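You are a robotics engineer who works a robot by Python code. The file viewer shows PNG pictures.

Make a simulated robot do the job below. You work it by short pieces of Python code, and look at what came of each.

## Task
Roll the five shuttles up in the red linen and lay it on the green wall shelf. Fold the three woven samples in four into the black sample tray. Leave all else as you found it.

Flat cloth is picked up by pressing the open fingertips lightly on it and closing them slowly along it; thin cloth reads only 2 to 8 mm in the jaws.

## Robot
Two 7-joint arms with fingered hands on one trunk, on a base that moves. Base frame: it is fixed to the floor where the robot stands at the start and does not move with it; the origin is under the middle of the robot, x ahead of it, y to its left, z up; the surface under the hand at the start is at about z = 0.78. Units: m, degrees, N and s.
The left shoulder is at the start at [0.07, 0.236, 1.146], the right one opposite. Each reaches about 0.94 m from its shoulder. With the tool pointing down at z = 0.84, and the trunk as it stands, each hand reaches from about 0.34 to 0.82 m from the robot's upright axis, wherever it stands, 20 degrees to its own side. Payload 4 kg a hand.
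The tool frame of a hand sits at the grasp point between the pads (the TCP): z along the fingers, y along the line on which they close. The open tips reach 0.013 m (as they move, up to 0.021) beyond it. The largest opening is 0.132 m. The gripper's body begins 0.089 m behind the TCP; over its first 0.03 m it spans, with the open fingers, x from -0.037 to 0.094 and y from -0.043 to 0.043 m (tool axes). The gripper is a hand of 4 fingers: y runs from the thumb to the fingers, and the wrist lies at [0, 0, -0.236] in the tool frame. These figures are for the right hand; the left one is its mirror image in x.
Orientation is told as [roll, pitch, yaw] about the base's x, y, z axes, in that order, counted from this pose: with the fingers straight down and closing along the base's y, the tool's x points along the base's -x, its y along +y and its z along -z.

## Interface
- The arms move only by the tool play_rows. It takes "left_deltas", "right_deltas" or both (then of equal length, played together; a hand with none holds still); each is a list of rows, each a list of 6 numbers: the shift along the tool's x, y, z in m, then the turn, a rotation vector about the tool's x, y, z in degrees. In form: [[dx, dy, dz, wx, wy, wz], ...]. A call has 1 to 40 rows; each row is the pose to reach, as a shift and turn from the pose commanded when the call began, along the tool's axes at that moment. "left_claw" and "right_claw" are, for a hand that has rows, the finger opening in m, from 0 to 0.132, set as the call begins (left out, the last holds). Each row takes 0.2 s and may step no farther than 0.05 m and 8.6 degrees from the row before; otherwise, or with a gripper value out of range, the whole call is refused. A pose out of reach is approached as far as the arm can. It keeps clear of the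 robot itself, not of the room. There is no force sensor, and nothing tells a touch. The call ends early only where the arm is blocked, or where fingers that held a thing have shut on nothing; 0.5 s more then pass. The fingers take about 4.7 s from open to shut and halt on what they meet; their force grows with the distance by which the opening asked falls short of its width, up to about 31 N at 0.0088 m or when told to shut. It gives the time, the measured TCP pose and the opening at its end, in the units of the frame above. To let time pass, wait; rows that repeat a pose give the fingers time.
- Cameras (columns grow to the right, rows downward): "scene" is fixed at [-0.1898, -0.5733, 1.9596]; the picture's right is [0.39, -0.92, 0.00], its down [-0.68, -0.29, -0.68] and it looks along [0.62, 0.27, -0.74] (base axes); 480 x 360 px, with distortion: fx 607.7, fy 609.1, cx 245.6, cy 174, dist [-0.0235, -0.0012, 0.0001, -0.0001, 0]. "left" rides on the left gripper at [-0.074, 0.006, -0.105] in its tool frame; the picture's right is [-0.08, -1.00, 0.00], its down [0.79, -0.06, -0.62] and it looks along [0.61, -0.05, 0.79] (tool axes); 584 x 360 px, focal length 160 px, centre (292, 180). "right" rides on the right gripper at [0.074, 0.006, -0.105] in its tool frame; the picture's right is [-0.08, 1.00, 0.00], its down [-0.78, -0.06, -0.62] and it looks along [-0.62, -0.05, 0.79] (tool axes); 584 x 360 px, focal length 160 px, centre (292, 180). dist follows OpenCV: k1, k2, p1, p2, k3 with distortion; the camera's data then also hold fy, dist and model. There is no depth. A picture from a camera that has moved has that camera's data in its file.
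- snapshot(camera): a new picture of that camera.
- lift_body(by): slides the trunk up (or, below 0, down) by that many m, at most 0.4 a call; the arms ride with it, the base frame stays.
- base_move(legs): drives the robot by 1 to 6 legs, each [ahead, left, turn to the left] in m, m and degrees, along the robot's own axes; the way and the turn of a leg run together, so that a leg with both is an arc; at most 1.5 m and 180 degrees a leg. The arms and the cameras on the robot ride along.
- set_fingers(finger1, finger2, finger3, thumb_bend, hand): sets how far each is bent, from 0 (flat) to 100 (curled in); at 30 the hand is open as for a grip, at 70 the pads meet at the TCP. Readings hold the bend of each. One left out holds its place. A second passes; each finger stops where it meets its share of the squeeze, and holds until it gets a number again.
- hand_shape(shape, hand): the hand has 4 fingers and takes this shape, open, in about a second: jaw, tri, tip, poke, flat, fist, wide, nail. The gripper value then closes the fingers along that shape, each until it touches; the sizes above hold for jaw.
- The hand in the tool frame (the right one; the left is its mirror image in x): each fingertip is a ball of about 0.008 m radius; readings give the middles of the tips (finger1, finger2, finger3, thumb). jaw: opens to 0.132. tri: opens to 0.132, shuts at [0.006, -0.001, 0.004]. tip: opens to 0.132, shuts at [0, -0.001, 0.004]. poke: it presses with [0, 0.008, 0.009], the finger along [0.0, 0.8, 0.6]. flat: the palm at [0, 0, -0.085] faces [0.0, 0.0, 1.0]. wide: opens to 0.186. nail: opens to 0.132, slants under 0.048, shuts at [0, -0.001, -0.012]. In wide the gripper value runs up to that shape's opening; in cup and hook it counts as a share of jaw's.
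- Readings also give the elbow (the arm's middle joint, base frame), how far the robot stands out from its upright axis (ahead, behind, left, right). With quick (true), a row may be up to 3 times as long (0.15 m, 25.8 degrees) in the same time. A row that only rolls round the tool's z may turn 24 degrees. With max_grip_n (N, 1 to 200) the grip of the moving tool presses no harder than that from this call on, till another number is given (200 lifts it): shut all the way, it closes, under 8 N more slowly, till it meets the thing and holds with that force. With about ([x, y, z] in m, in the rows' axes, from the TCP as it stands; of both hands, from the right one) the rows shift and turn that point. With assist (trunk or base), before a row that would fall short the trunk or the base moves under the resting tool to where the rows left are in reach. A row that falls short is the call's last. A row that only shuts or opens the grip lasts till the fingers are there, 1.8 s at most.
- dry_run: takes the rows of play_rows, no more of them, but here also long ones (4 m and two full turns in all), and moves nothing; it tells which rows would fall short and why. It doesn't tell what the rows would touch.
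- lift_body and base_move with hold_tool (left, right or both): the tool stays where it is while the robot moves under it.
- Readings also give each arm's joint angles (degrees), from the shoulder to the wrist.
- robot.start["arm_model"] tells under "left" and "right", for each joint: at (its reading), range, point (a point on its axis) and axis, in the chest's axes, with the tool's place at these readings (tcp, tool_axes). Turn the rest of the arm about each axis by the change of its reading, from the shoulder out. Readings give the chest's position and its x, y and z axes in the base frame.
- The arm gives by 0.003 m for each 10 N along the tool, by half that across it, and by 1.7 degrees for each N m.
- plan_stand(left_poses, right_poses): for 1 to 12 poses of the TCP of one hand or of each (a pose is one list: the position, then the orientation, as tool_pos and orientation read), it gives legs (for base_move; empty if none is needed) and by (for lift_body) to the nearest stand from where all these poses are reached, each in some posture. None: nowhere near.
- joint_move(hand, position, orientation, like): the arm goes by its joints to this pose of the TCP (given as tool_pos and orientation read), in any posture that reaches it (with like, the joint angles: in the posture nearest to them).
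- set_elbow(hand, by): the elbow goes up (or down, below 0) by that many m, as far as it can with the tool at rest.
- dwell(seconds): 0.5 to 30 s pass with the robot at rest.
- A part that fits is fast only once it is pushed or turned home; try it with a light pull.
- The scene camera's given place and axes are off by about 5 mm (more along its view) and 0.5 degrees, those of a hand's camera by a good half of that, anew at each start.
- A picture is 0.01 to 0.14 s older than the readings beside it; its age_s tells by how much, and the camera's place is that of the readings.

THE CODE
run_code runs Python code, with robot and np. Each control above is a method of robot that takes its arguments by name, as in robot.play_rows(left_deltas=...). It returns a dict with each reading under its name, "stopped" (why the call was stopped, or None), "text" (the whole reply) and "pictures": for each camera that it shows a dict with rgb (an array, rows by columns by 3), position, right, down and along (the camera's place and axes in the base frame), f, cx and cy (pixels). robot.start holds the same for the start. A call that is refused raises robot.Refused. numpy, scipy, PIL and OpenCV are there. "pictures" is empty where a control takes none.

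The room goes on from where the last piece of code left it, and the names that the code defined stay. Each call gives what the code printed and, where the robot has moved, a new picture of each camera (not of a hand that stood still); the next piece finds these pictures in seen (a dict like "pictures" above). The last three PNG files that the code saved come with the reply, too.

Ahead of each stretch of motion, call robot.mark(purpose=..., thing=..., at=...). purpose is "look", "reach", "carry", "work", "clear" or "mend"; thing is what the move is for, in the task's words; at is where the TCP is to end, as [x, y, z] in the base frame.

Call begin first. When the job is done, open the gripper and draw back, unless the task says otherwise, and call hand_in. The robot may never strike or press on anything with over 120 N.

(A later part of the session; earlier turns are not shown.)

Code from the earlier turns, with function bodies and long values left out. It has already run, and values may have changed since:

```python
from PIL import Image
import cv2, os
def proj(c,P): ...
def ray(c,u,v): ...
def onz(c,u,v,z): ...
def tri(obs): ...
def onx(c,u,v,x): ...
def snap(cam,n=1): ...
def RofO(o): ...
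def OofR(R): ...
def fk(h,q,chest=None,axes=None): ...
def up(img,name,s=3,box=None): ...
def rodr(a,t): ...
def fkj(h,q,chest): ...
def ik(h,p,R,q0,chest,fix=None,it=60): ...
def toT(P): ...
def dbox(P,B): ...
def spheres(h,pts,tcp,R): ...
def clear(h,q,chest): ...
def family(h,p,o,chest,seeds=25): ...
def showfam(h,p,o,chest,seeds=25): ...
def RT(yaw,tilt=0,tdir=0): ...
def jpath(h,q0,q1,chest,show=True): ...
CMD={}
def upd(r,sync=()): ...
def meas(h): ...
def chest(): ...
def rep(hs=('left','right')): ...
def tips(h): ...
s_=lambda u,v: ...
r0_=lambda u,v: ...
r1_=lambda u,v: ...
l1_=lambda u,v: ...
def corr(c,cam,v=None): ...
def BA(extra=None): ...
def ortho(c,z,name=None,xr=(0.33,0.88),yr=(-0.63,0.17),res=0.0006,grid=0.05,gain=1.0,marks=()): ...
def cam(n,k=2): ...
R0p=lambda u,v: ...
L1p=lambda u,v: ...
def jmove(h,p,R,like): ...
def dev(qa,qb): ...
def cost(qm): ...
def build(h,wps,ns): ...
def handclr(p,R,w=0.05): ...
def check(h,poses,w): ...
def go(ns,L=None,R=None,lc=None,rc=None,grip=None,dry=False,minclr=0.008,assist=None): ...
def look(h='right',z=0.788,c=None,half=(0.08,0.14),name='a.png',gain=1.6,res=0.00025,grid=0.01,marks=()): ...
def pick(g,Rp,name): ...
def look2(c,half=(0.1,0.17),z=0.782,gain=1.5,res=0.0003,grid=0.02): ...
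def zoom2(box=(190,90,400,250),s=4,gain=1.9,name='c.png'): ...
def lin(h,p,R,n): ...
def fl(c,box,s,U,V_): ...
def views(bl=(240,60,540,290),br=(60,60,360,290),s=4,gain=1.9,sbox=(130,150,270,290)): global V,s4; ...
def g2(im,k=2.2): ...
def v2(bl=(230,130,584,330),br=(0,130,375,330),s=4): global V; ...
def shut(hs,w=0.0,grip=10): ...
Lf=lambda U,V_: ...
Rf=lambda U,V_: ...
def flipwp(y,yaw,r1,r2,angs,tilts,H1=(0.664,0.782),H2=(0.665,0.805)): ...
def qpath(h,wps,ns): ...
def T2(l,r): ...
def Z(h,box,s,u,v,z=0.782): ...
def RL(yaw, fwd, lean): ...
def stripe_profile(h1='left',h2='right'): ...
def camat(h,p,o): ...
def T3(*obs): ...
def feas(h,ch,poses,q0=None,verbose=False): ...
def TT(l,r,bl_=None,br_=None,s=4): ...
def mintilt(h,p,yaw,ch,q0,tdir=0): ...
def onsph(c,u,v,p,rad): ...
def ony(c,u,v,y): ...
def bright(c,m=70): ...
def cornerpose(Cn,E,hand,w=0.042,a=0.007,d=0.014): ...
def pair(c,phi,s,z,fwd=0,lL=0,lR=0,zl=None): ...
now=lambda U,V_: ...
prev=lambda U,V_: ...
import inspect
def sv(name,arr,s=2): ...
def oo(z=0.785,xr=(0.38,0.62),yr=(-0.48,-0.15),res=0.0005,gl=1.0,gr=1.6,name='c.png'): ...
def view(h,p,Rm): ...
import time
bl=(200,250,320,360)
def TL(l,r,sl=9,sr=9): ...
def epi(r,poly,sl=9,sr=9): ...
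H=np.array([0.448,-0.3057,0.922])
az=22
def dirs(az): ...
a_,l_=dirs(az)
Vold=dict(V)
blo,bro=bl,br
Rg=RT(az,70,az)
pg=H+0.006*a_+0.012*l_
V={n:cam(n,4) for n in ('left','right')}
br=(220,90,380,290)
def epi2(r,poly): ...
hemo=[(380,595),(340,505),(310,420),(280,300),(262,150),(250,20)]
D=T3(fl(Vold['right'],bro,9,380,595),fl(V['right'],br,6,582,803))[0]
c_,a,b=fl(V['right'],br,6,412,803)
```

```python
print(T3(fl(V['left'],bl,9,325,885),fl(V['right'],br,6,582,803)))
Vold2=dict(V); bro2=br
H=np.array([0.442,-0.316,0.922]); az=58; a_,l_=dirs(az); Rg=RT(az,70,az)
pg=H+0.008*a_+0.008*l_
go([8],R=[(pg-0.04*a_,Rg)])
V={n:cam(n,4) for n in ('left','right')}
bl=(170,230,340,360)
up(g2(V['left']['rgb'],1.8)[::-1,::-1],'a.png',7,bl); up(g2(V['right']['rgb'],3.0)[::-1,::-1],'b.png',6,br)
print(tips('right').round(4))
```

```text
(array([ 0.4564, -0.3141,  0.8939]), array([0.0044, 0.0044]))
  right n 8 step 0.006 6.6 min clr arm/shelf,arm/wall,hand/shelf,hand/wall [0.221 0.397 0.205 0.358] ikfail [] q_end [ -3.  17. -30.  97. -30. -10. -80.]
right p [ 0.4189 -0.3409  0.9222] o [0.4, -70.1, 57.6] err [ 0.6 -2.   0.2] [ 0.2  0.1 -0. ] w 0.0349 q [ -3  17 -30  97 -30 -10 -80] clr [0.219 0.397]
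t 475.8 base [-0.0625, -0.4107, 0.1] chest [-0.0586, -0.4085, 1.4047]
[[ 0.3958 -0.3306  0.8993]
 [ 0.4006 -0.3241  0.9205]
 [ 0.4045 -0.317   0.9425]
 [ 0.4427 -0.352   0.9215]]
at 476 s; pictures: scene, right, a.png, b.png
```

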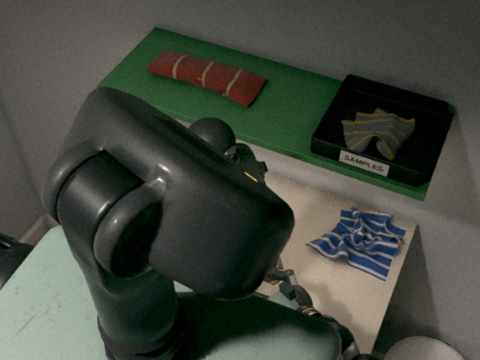

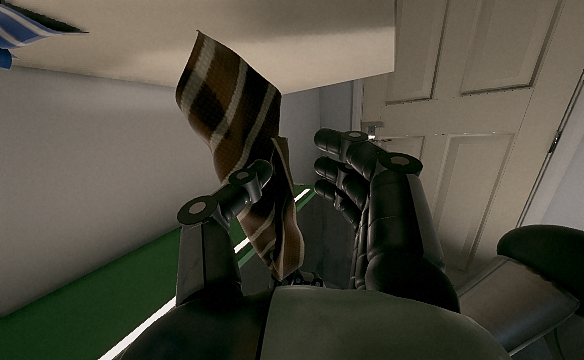

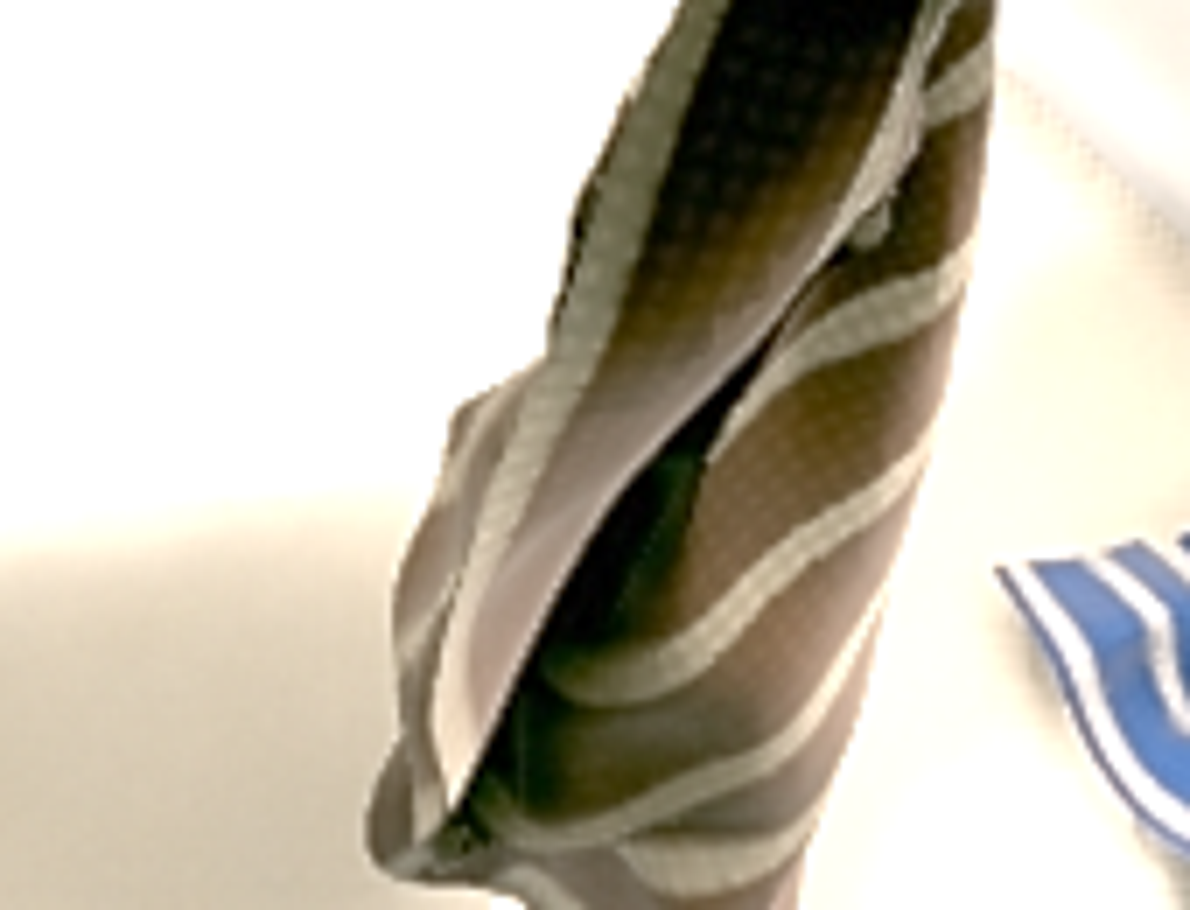

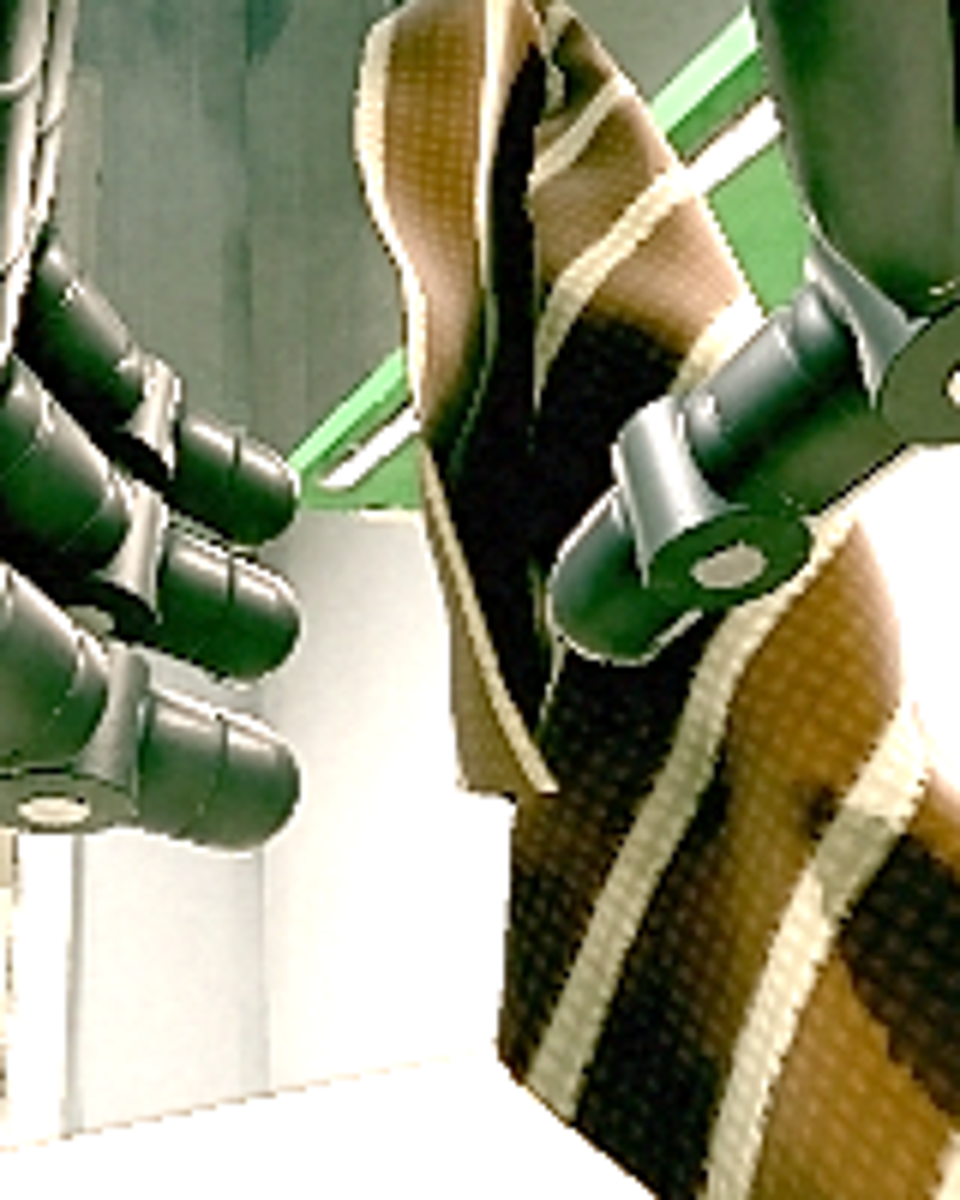

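```python
print('D',T3(fl(Vold2['right'],bro2,6,582,803),fl(V['right'],br,6,558,792)))
def epi3(r,poly):
    best=None; poly=np.array(poly,float)
    for a,b in zip(poly[:-1],poly[1:]):
        for t in np.linspace(0,1,40):
            l=a+(b-a)*t; p,e=tri([fl(Vold2['right'],bro2,6,*l),fl(V['right'],br,6,*r)])
            if best is None or e[0]<best[1]: best=(p.round(4),round(e[0],5),l.round())
    return best
hemo=[(582,803),(565,720),(540,620),(515,500),(497,380),(492,300)]
p,Rm=meas('right')
for r in [(522,725),(495,660),(470,590),(450,520),(430,440)]:
    P_=epi3(r,hemo); print('hem',r,P_,'tool',(Rm.T@(P_[0]-p)).round(4))
print('s3',T3(fl(Vold2['right'],bro2,6,555,1115),fl(V['right'],br,6,555,1108)))
```

```text
D (array([ 0.46  , -0.3179,  0.8949]), array([0.001, 0.001]))
hem (522, 725) (array([ 0.4537, -0.318 ,  0.9071]), 5e-05, array([565., 722.])) tool [ 0.0013 -0.0174  0.0407]
hem (495, 660) (array([ 0.4499, -0.3173,  0.9181]), 0.0, array([549., 656.])) tool [-0.0086 -0.0138  0.0357]
hem (470, 590) (array([ 0.4465, -0.3167,  0.9303]), 1e-05, array([532., 583.])) tool [-0.0196 -0.0105  0.0303]
hem (450, 520) (array([ 0.444 , -0.316 ,  0.9431]), 8e-05, array([517., 509.])) tool [-0.0314 -0.008   0.0252]
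hem (430, 440) (array([ 0.4412, -0.316 ,  0.9579]), 2e-05, array([504., 426.])) tool [-0.0448 -0.0056  0.0188]
s3 (array([ 0.4609, -0.3072,  0.8467]), array([0.0005, 0.0005]))
at 476 s; pictures: none, as the robot has not moved
```

```python
p0=CMD['right'][0]; pg=p0+0.042*a_-0.005*l_
robot.mark(purpose='reach',thing='brown woven sample',at=pg.round(3).tolist())
go([2,3],R=[(p0+0.018*a_-0.005*l_,Rg),(pg,Rg)],rc=0.029)
V={n:cam(n,3) for n in ('left','right')}
up(g2(V['left']['rgb'],1.8)[::-1,::-1],'a.png',7,bl); up(g2(V['right']['rgb'],3.0)[::-1,::-1],'b.png',6,br)
print(tips('right').round(4))
```

```text
right n 5 step 0.011 0.0 min clr arm/shelf,arm/wall,hand/shelf,hand/wall [0.202 0.372 0.19  0.332] ikfail [] q_end [  2.  12. -32.  91. -29. -12. -81.]
right p [ 0.4456 -0.3078  0.9228] o [0.4, -70.0, 57.5] err [ 0.8 -1.9  0.8] [ 0.1  0.1 -0.1] w 0.0298 q [  2  13 -32  92 -28 -11 -81] clr [0.2   0.372]
t 477.1 base [-0.0625, -0.4107, 0.1] chest [-0.0586, -0.4081, 1.4047]
[[ 0.4249 -0.2978  0.8997]
 [ 0.4294 -0.2918  0.9209]
 [ 0.4324 -0.2852  0.9419]
 [ 0.4683 -0.3185  0.9209]]
at 478 s; pictures: scene, right, a.png, b.png
```

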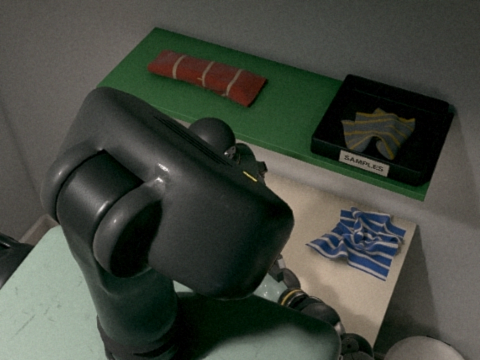

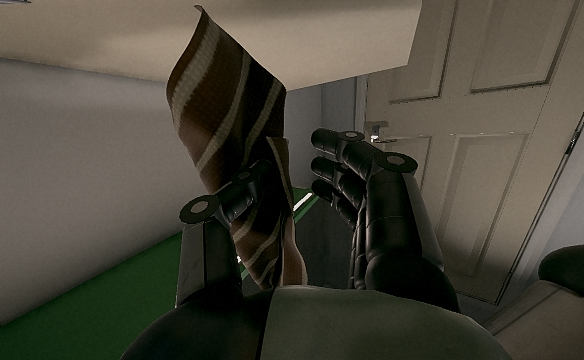

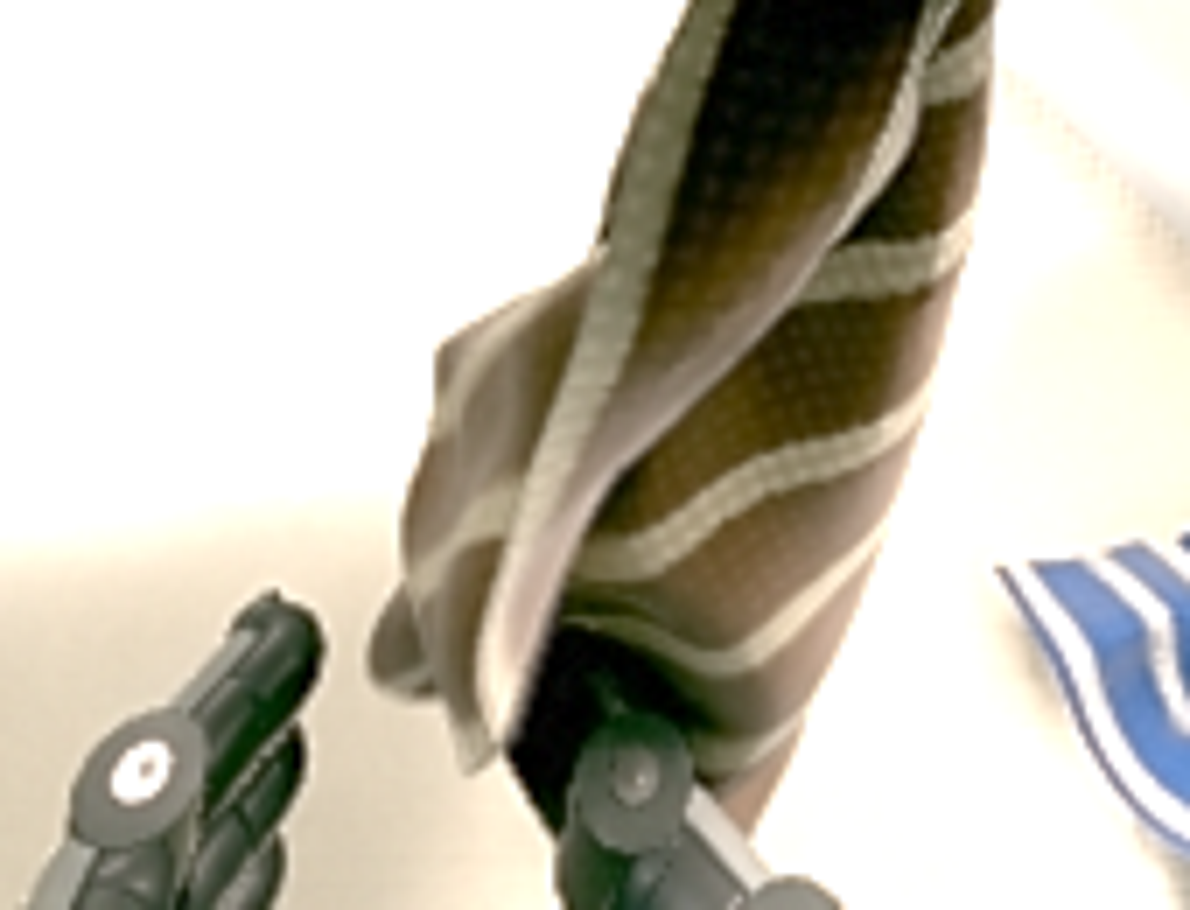

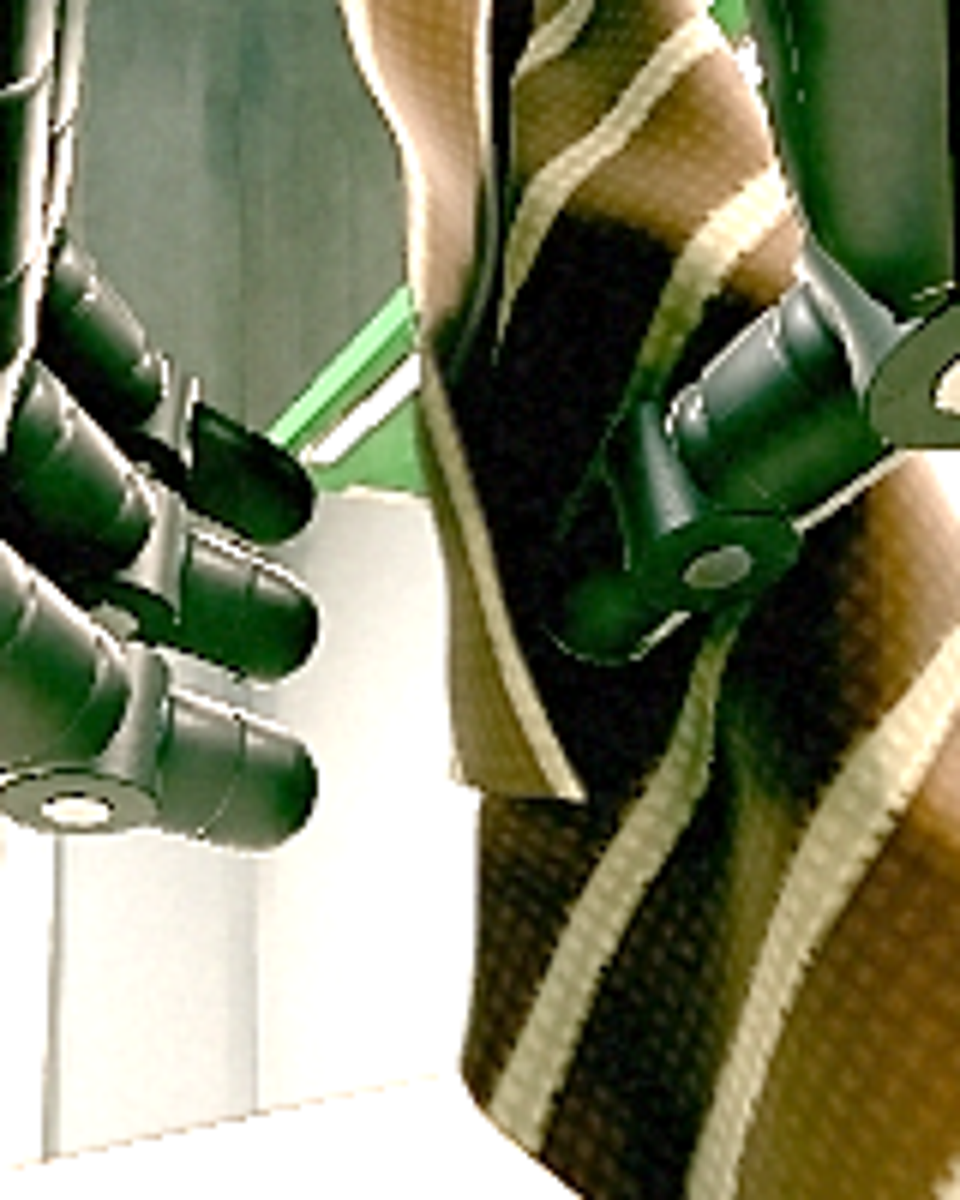

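```python
im=Image.fromarray(np.clip(g2(V['left']['rgb'],3.0)[::-1,::-1],0,255).astype(np.uint8)).crop((190,290,300,360)).resize((1100,700),Image.BICUBIC); im=np.array(im)
def toL(P_): u,v=proj(V['left'],np.array(P_)); return int((584-u-190)*10),int((360-v-290)*10)
for t in tips('right'): cv2.circle(im,toL(t),45,(255,0,0),1)
p,Rm=meas('right')
for r,colr in [((585,800),(0,255,0)),((520,650),(0,0,255)),((490,560),(255,0,255))]:
    c_,a,b=fl(V['right'],br,6,*r); o=np.array(c_['position']); d=ray(c_,a,b); d=d[1] if isinstance(d,tuple) else d
    for zt in (-0.01,0,0.01,0.02,0.03):
        s=(zt-(Rm.T@(o-p))[2])/(Rm.T@d)[2]; P_=o+s*d; cv2.circle(im,toL(P_),5,colr,-1); cv2.putText(im,'%d'%(zt*1000),toL(P_),0,0.6,colr,2)
        if zt==0: print(r,(Rm.T@(P_-p)).round(4))
Image.fromarray(im).save('a.png')
```

```text
(585, 800) [ 0.0318 -0.0176 -0.    ]
(520, 650) [ 0.0113 -0.0129  0.    ]
(490, 560) [-0.0033 -0.0107 -0.    ]
at 478 s; pictures: a.png
```

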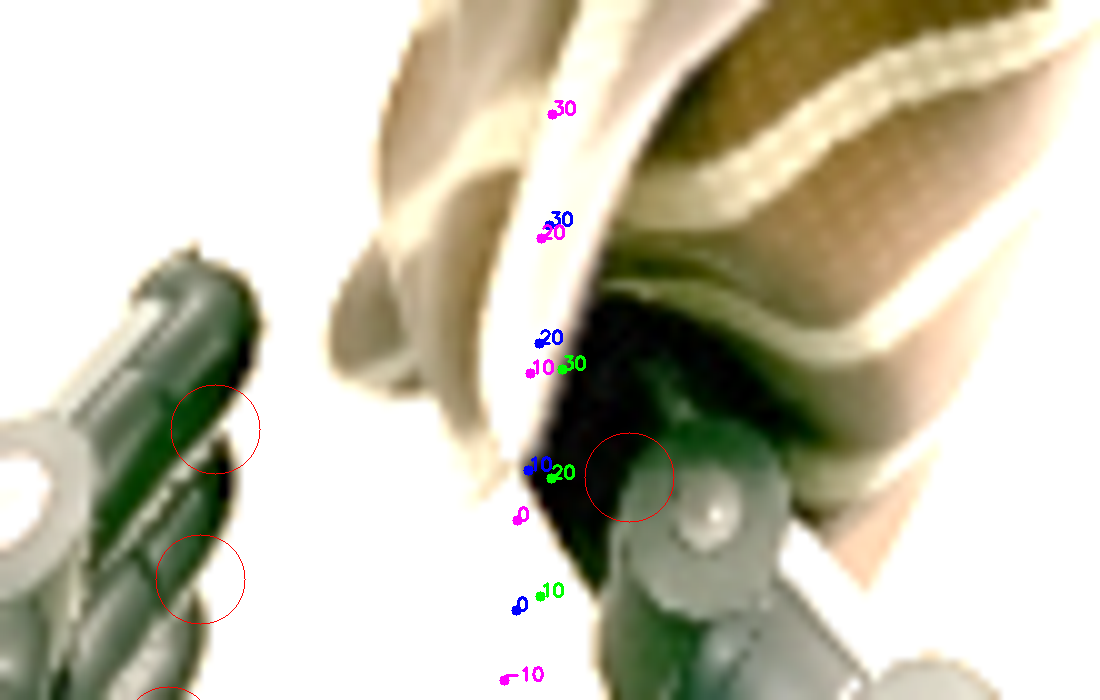

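```python
p0=CMD['right'][0]; pg=p0+0.009*a_+0.005*l_
go([4],R=[(pg,Rg)],rc=0.016)
def look_pinch():
    global V
    V={n:cam(n,3) for n in ('left','right')}
    up(g2(V['left']['rgb'],2.5)[::-1,::-1],'a.png',9,(190,260,310,360)); up(g2(V['right']['rgb'],3.5)[::-1,::-1],'b.png',6,br)
look_pinch()
```

```text
right n 4 step 0.004 0.0 min clr arm/shelf,arm/wall,hand/shelf,hand/wall [0.202 0.371 0.19  0.334] ikfail [] q_end [  2.  11. -33.  91. -28. -12. -81.]
right p [ 0.446  -0.2971  0.9226] o [0.4, -70.0, 57.5] err [ 0.7 -1.5  0.6] [ 0.1  0.1 -0.1] w 0.015 q [  2  12 -33  91 -28 -12 -81] clr [0.2   0.372]
t 479.3 base [-0.0625, -0.4107, 0.1] chest [-0.0586, -0.4081, 1.4047]
at 480 s; pictures: scene, right, a.png, b.png
```

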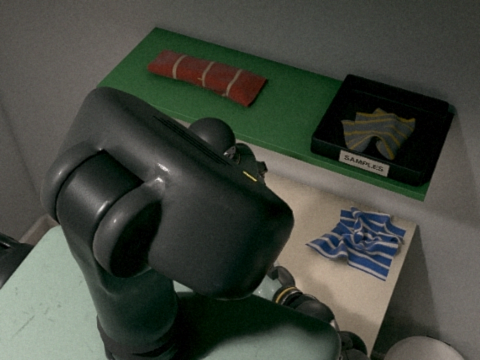

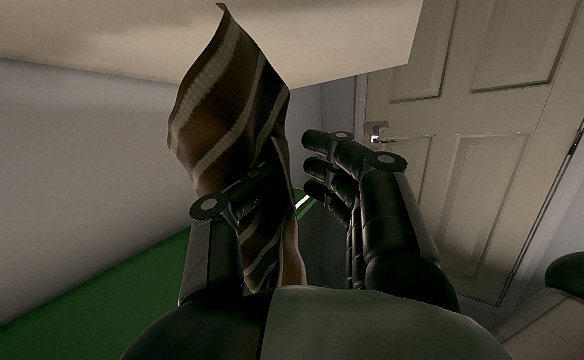

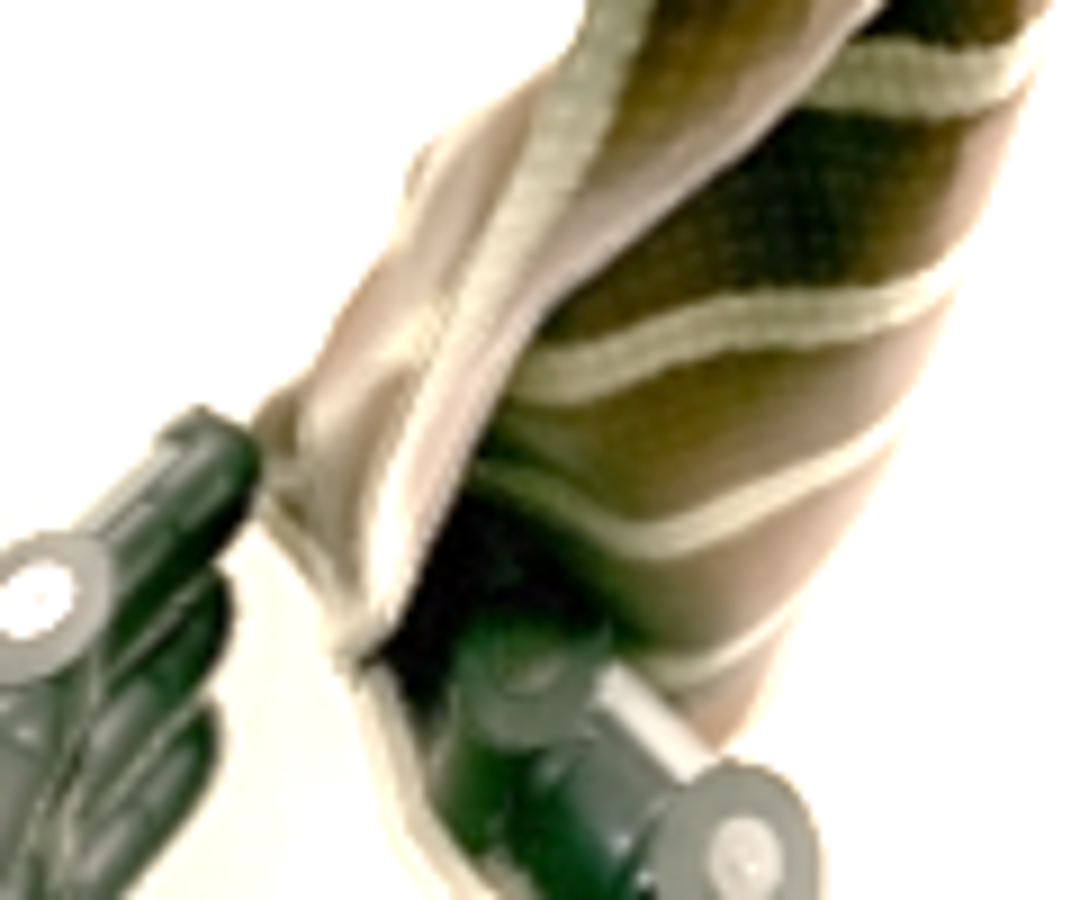

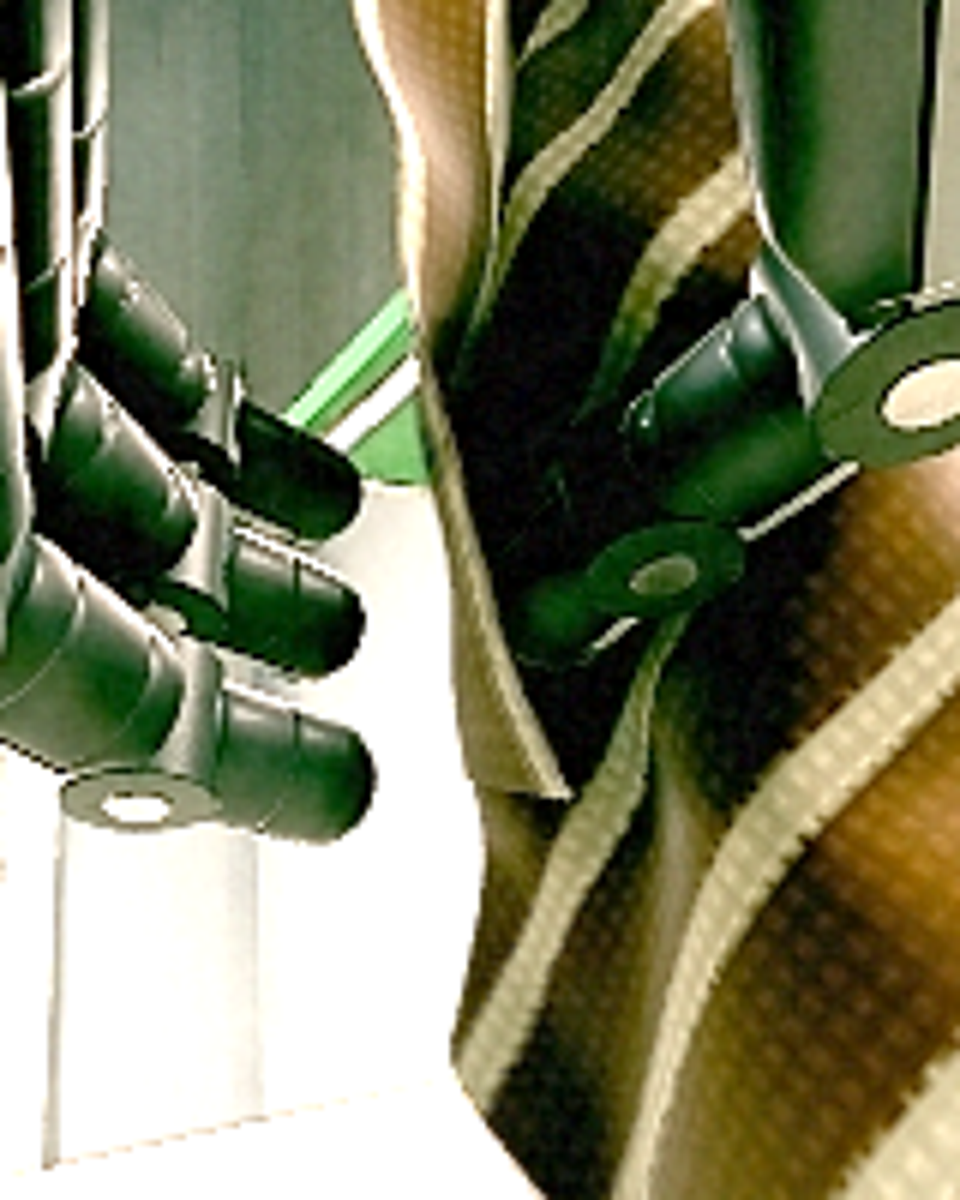

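```python
p0=CMD['right'][0]; az=68; a_,l_=dirs(az); Rg=RT(az,70,az); pg=p0+0.016*a_+np.array([0,0,0.011])-0.002*l_
go([5],R=[(pg,Rg)])
look_pinch()
```

```text
right n 5 step 0.006 3.0 min clr arm/shelf,arm/wall,hand/shelf,hand/wall [0.179 0.351 0.168 0.332] ikfail [] q_end [ 11.  12. -34.  85. -39.  -8. -78.]
right p [ 0.454  -0.2835  0.9333] o [0.2, -70.3, 67.8] err [ 0.9 -1.9  0.3] [ 0.3 -0.  -0. ] w 0.0159 q [ 11  12 -34  85 -38  -8 -78] clr [0.177 0.351]
t 481.7 base [-0.0625, -0.4107, 0.1] chest [-0.0582, -0.4081, 1.4047]
at 482 s; pictures: scene, right, a.png, b.png
```

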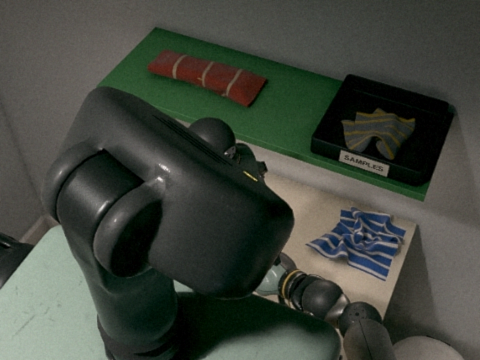

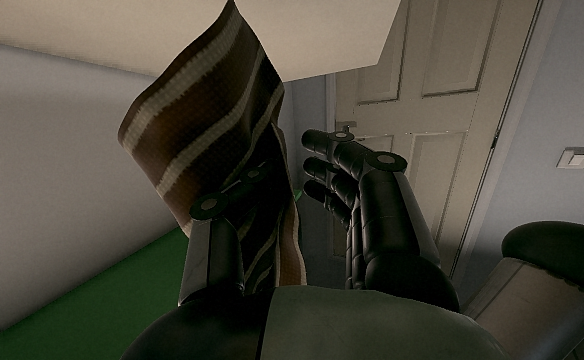

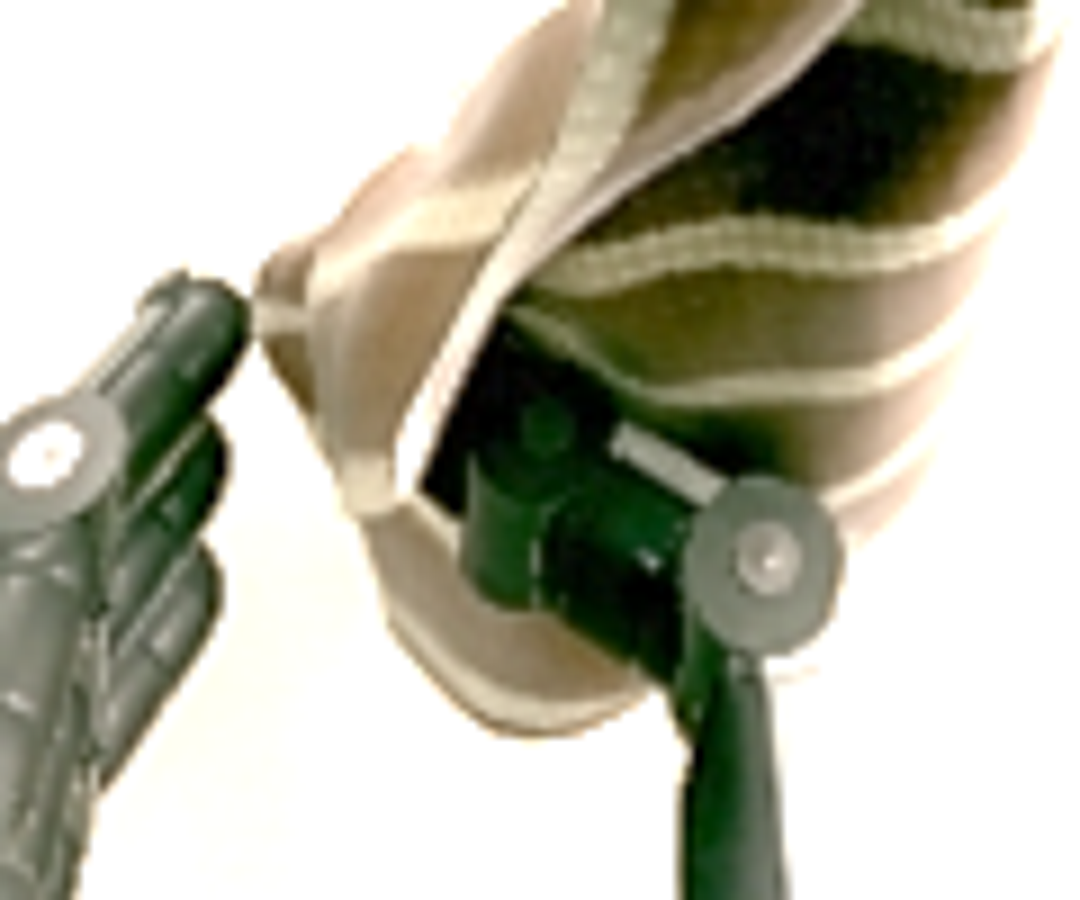

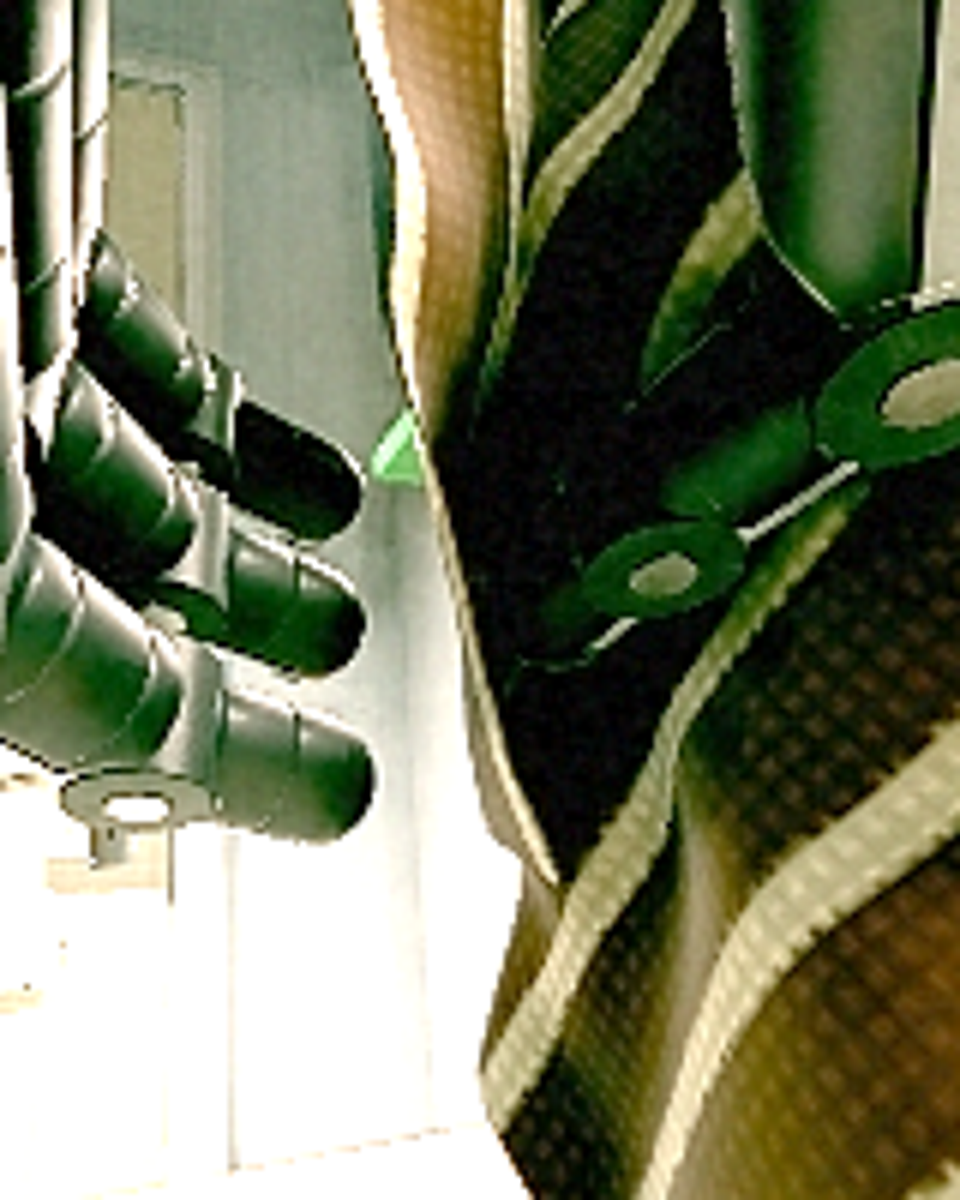

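```python
robot.mark(purpose='reach',thing='brown woven sample',at=CMD['right'][0].round(3).tolist())
shut(['right'],0.0,10)
look_pinch()
```

```text
right p [ 0.4537 -0.2835  0.9333] o [0.2, -70.3, 67.7] err [ 0.6 -1.9  0.3] [ 0.3 -0.1 -0.1] w 0.0 q [ 11  12 -34  85 -38  -8 -78] clr [0.178 0.352]
t 484.0 base [-0.0625, -0.4107, 0.1] chest [-0.0583, -0.4081, 1.4047]
[[0.0237, -0.0024, 0.0032], [0.0001, 0.0088, 0.0073], [-0.0226, -0.0004, 0.0028], [-0.0006, -0.0073, 0.0041]]
at 485 s; pictures: scene, right, a.png, b.png
```

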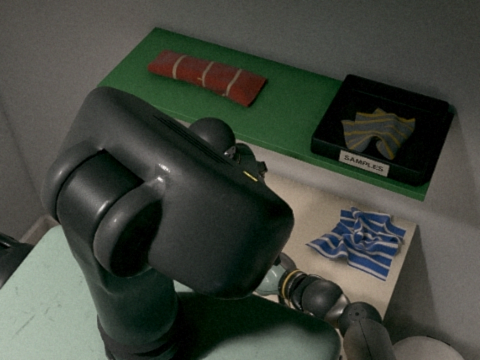

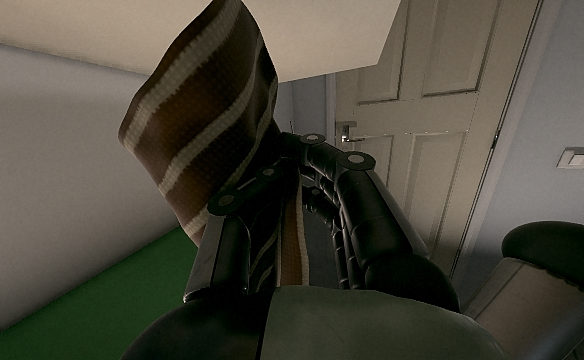

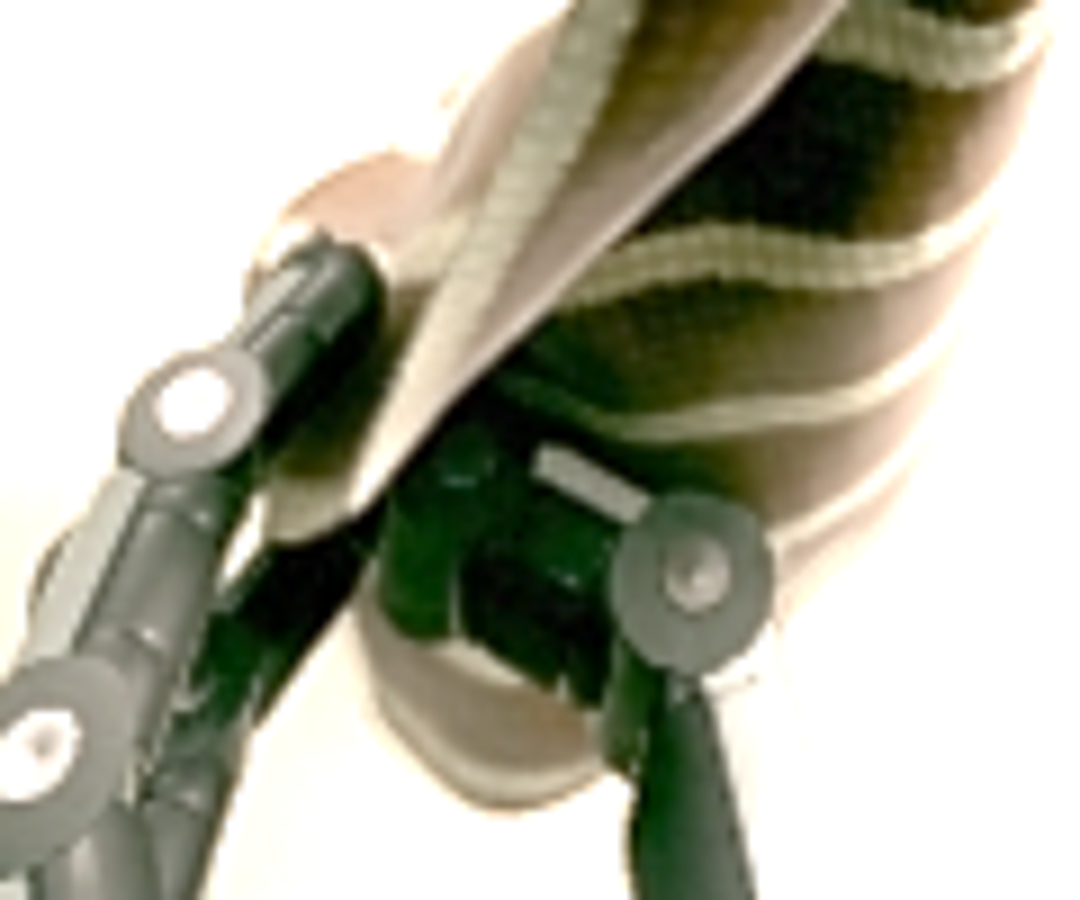

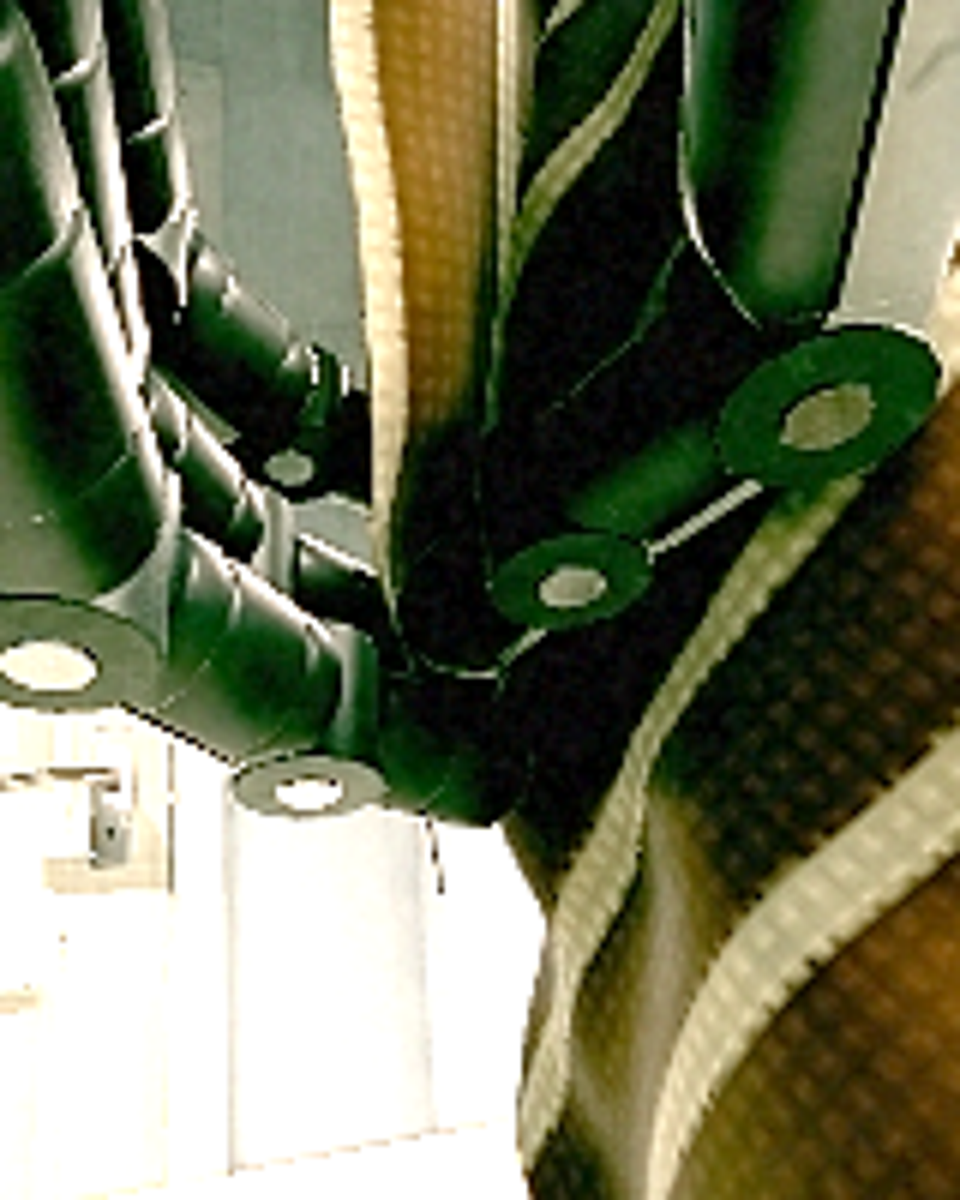

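```python
Lw=[((0.478,-0.245,1.11),RT(224,27)),((0.472,-0.215,1.08),RT(230,23)),((0.468,-0.20,1.05),RT(235,19))]
Rw=[((0.455,-0.328,0.96),RT(69,62,66)),((0.46,-0.364,1.0),RT(72,48,58)),((0.465,-0.37,1.05),RT(75,35,45))]
robot.mark(purpose='work',thing='brown woven sample',at=[0.465,-0.37,1.05])
go([5,4,5],L=Lw,R=Rw)
time.sleep(1.5)
V={n:cam(n,2) for n in ('left','right')}
up(g2(V['left']['rgb'],1.5)[::-1,::-1],'a.png',3,(120,130,500,360)); up(g2(V['right']['rgb'],2.2)[::-1,::-1],'b.png',3,(100,100,480,360))
```

```text
left n 14 step 0.012 2.0 min clr arm/shelf,arm/wall,hand/shelf,hand/wall [0.1   0.337 0.06  0.299] ikfail [] q_end [  12.   12.  -16.  121.   25. -112.  -40.]
  right n 14 step 0.015 4.8 min clr arm/shelf,arm/wall,hand/shelf,hand/wall [0.102 0.342 0.083 0.321] ikfail [] q_end [ 43.  19. -48. 109. -83. -50. -21.]
left p [ 0.4677 -0.2015  1.0509] o [15.8, 11.0, -123.8] err [-0.3 -1.5  0.9] [ 0.2 -0.2 -0.3] w 0.0 q [  12   12  -17  121   26 -112  -40] clr [0.103 0.342]
right p [ 0.4653 -0.3717  1.0502] o [-19.1, -30.0, 80.3] err [ 0.3 -1.7  0.2] [0.2 0.1 0.2] w 0.0 q [ 41  18 -46 109 -84 -50 -22] clr [0.104 0.343]
t 488.1 base [-0.0625, -0.4107, 0.1] chest [-0.0577, -0.4082, 1.405]
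at 490 s; pictures: scene, right, left, a.png, b.png
```

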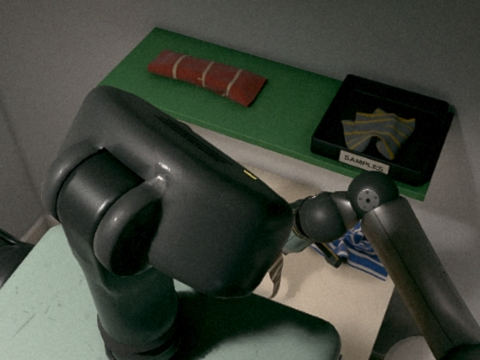

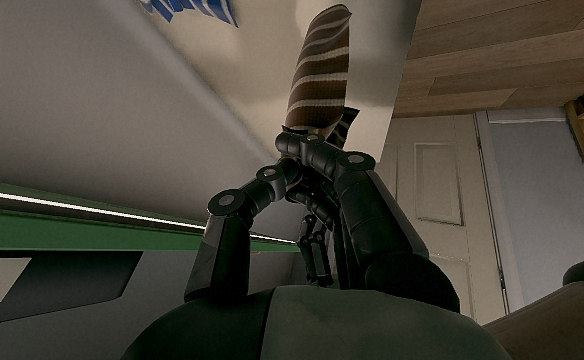

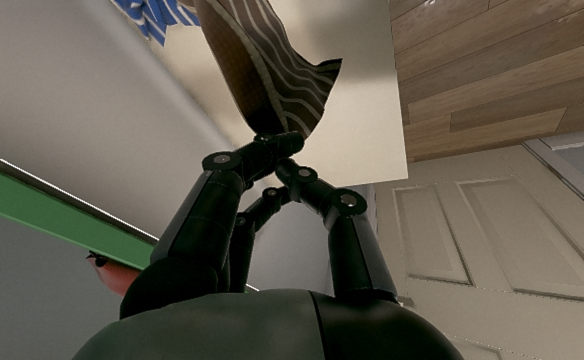

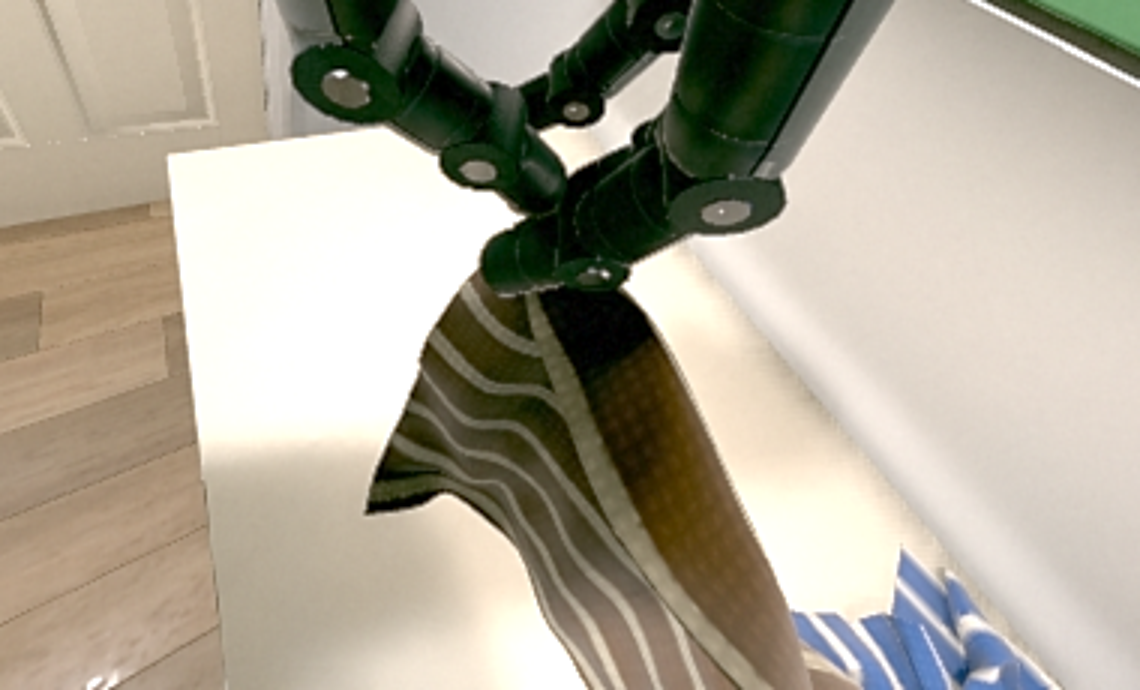

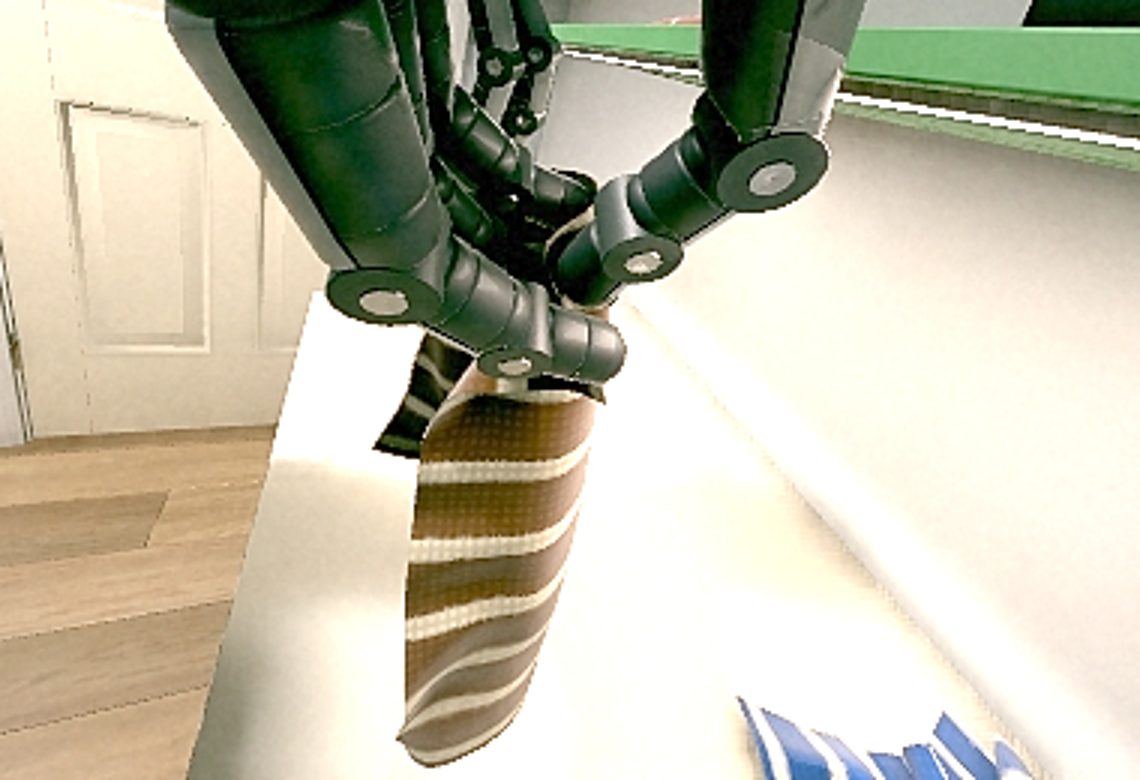

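```python
V={n:cam(n,3) for n in ('left','right')}
bl=(120,130,500,360); br=(100,100,480,360)
print('A',T3(fl(V['left'],bl,3,367,515),fl(V['right'],br,3,374,447)))
for z in (0.80,0.82,0.84):
    print(z,'B',Z('right',br,3,398,740,z),'bottom',Z('right',br,3,432,768,z),Z('right',br,3,515,715,z),'A',Z('left',bl,3,367,515,z),Z('left',bl,3,440,492,z),Z('left',bl,3,520,555,z),Z('left',bl,3,580,688,z))
up(g2(V['left']['rgb'],1.5)[::-1,::-1],'a.png',3,bl); up(g2(V['right']['rgb'],2.2)[::-1,::-1],'b.png',3,br)
```

```text
A (array([ 0.4391, -0.2215,  0.8432]), array([0.0028, 0.0028]))
0.8 B [ 0.4519 -0.3547  0.8   ] bottom [ 0.4652 -0.3686  0.8   ] [ 0.5061 -0.3617  0.8   ] A [ 0.4421 -0.2155  0.8   ] [ 0.482  -0.2255  0.8   ] [ 0.5088 -0.274   0.8   ] [ 0.508  -0.3326  0.8   ]
0.82 B [ 0.4491 -0.3629  0.82  ] bottom [ 0.4615 -0.3759  0.82  ] [ 0.4996 -0.3695  0.82  ] A [ 0.4394 -0.2183  0.82  ] [ 0.4769 -0.2277  0.82  ] [ 0.5021 -0.2733  0.82  ] [ 0.5014 -0.3284  0.82  ]
0.84 B [ 0.4463 -0.3711  0.84  ] bottom [ 0.4578 -0.3831  0.84  ] [ 0.4932 -0.3772  0.84  ] A [ 0.4368 -0.2211  0.84  ] [ 0.4719 -0.2299  0.84  ] [ 0.4955 -0.2726  0.84  ] [ 0.4948 -0.3242  0.84  ]
at 490 s; pictures: a.png, b.png
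```

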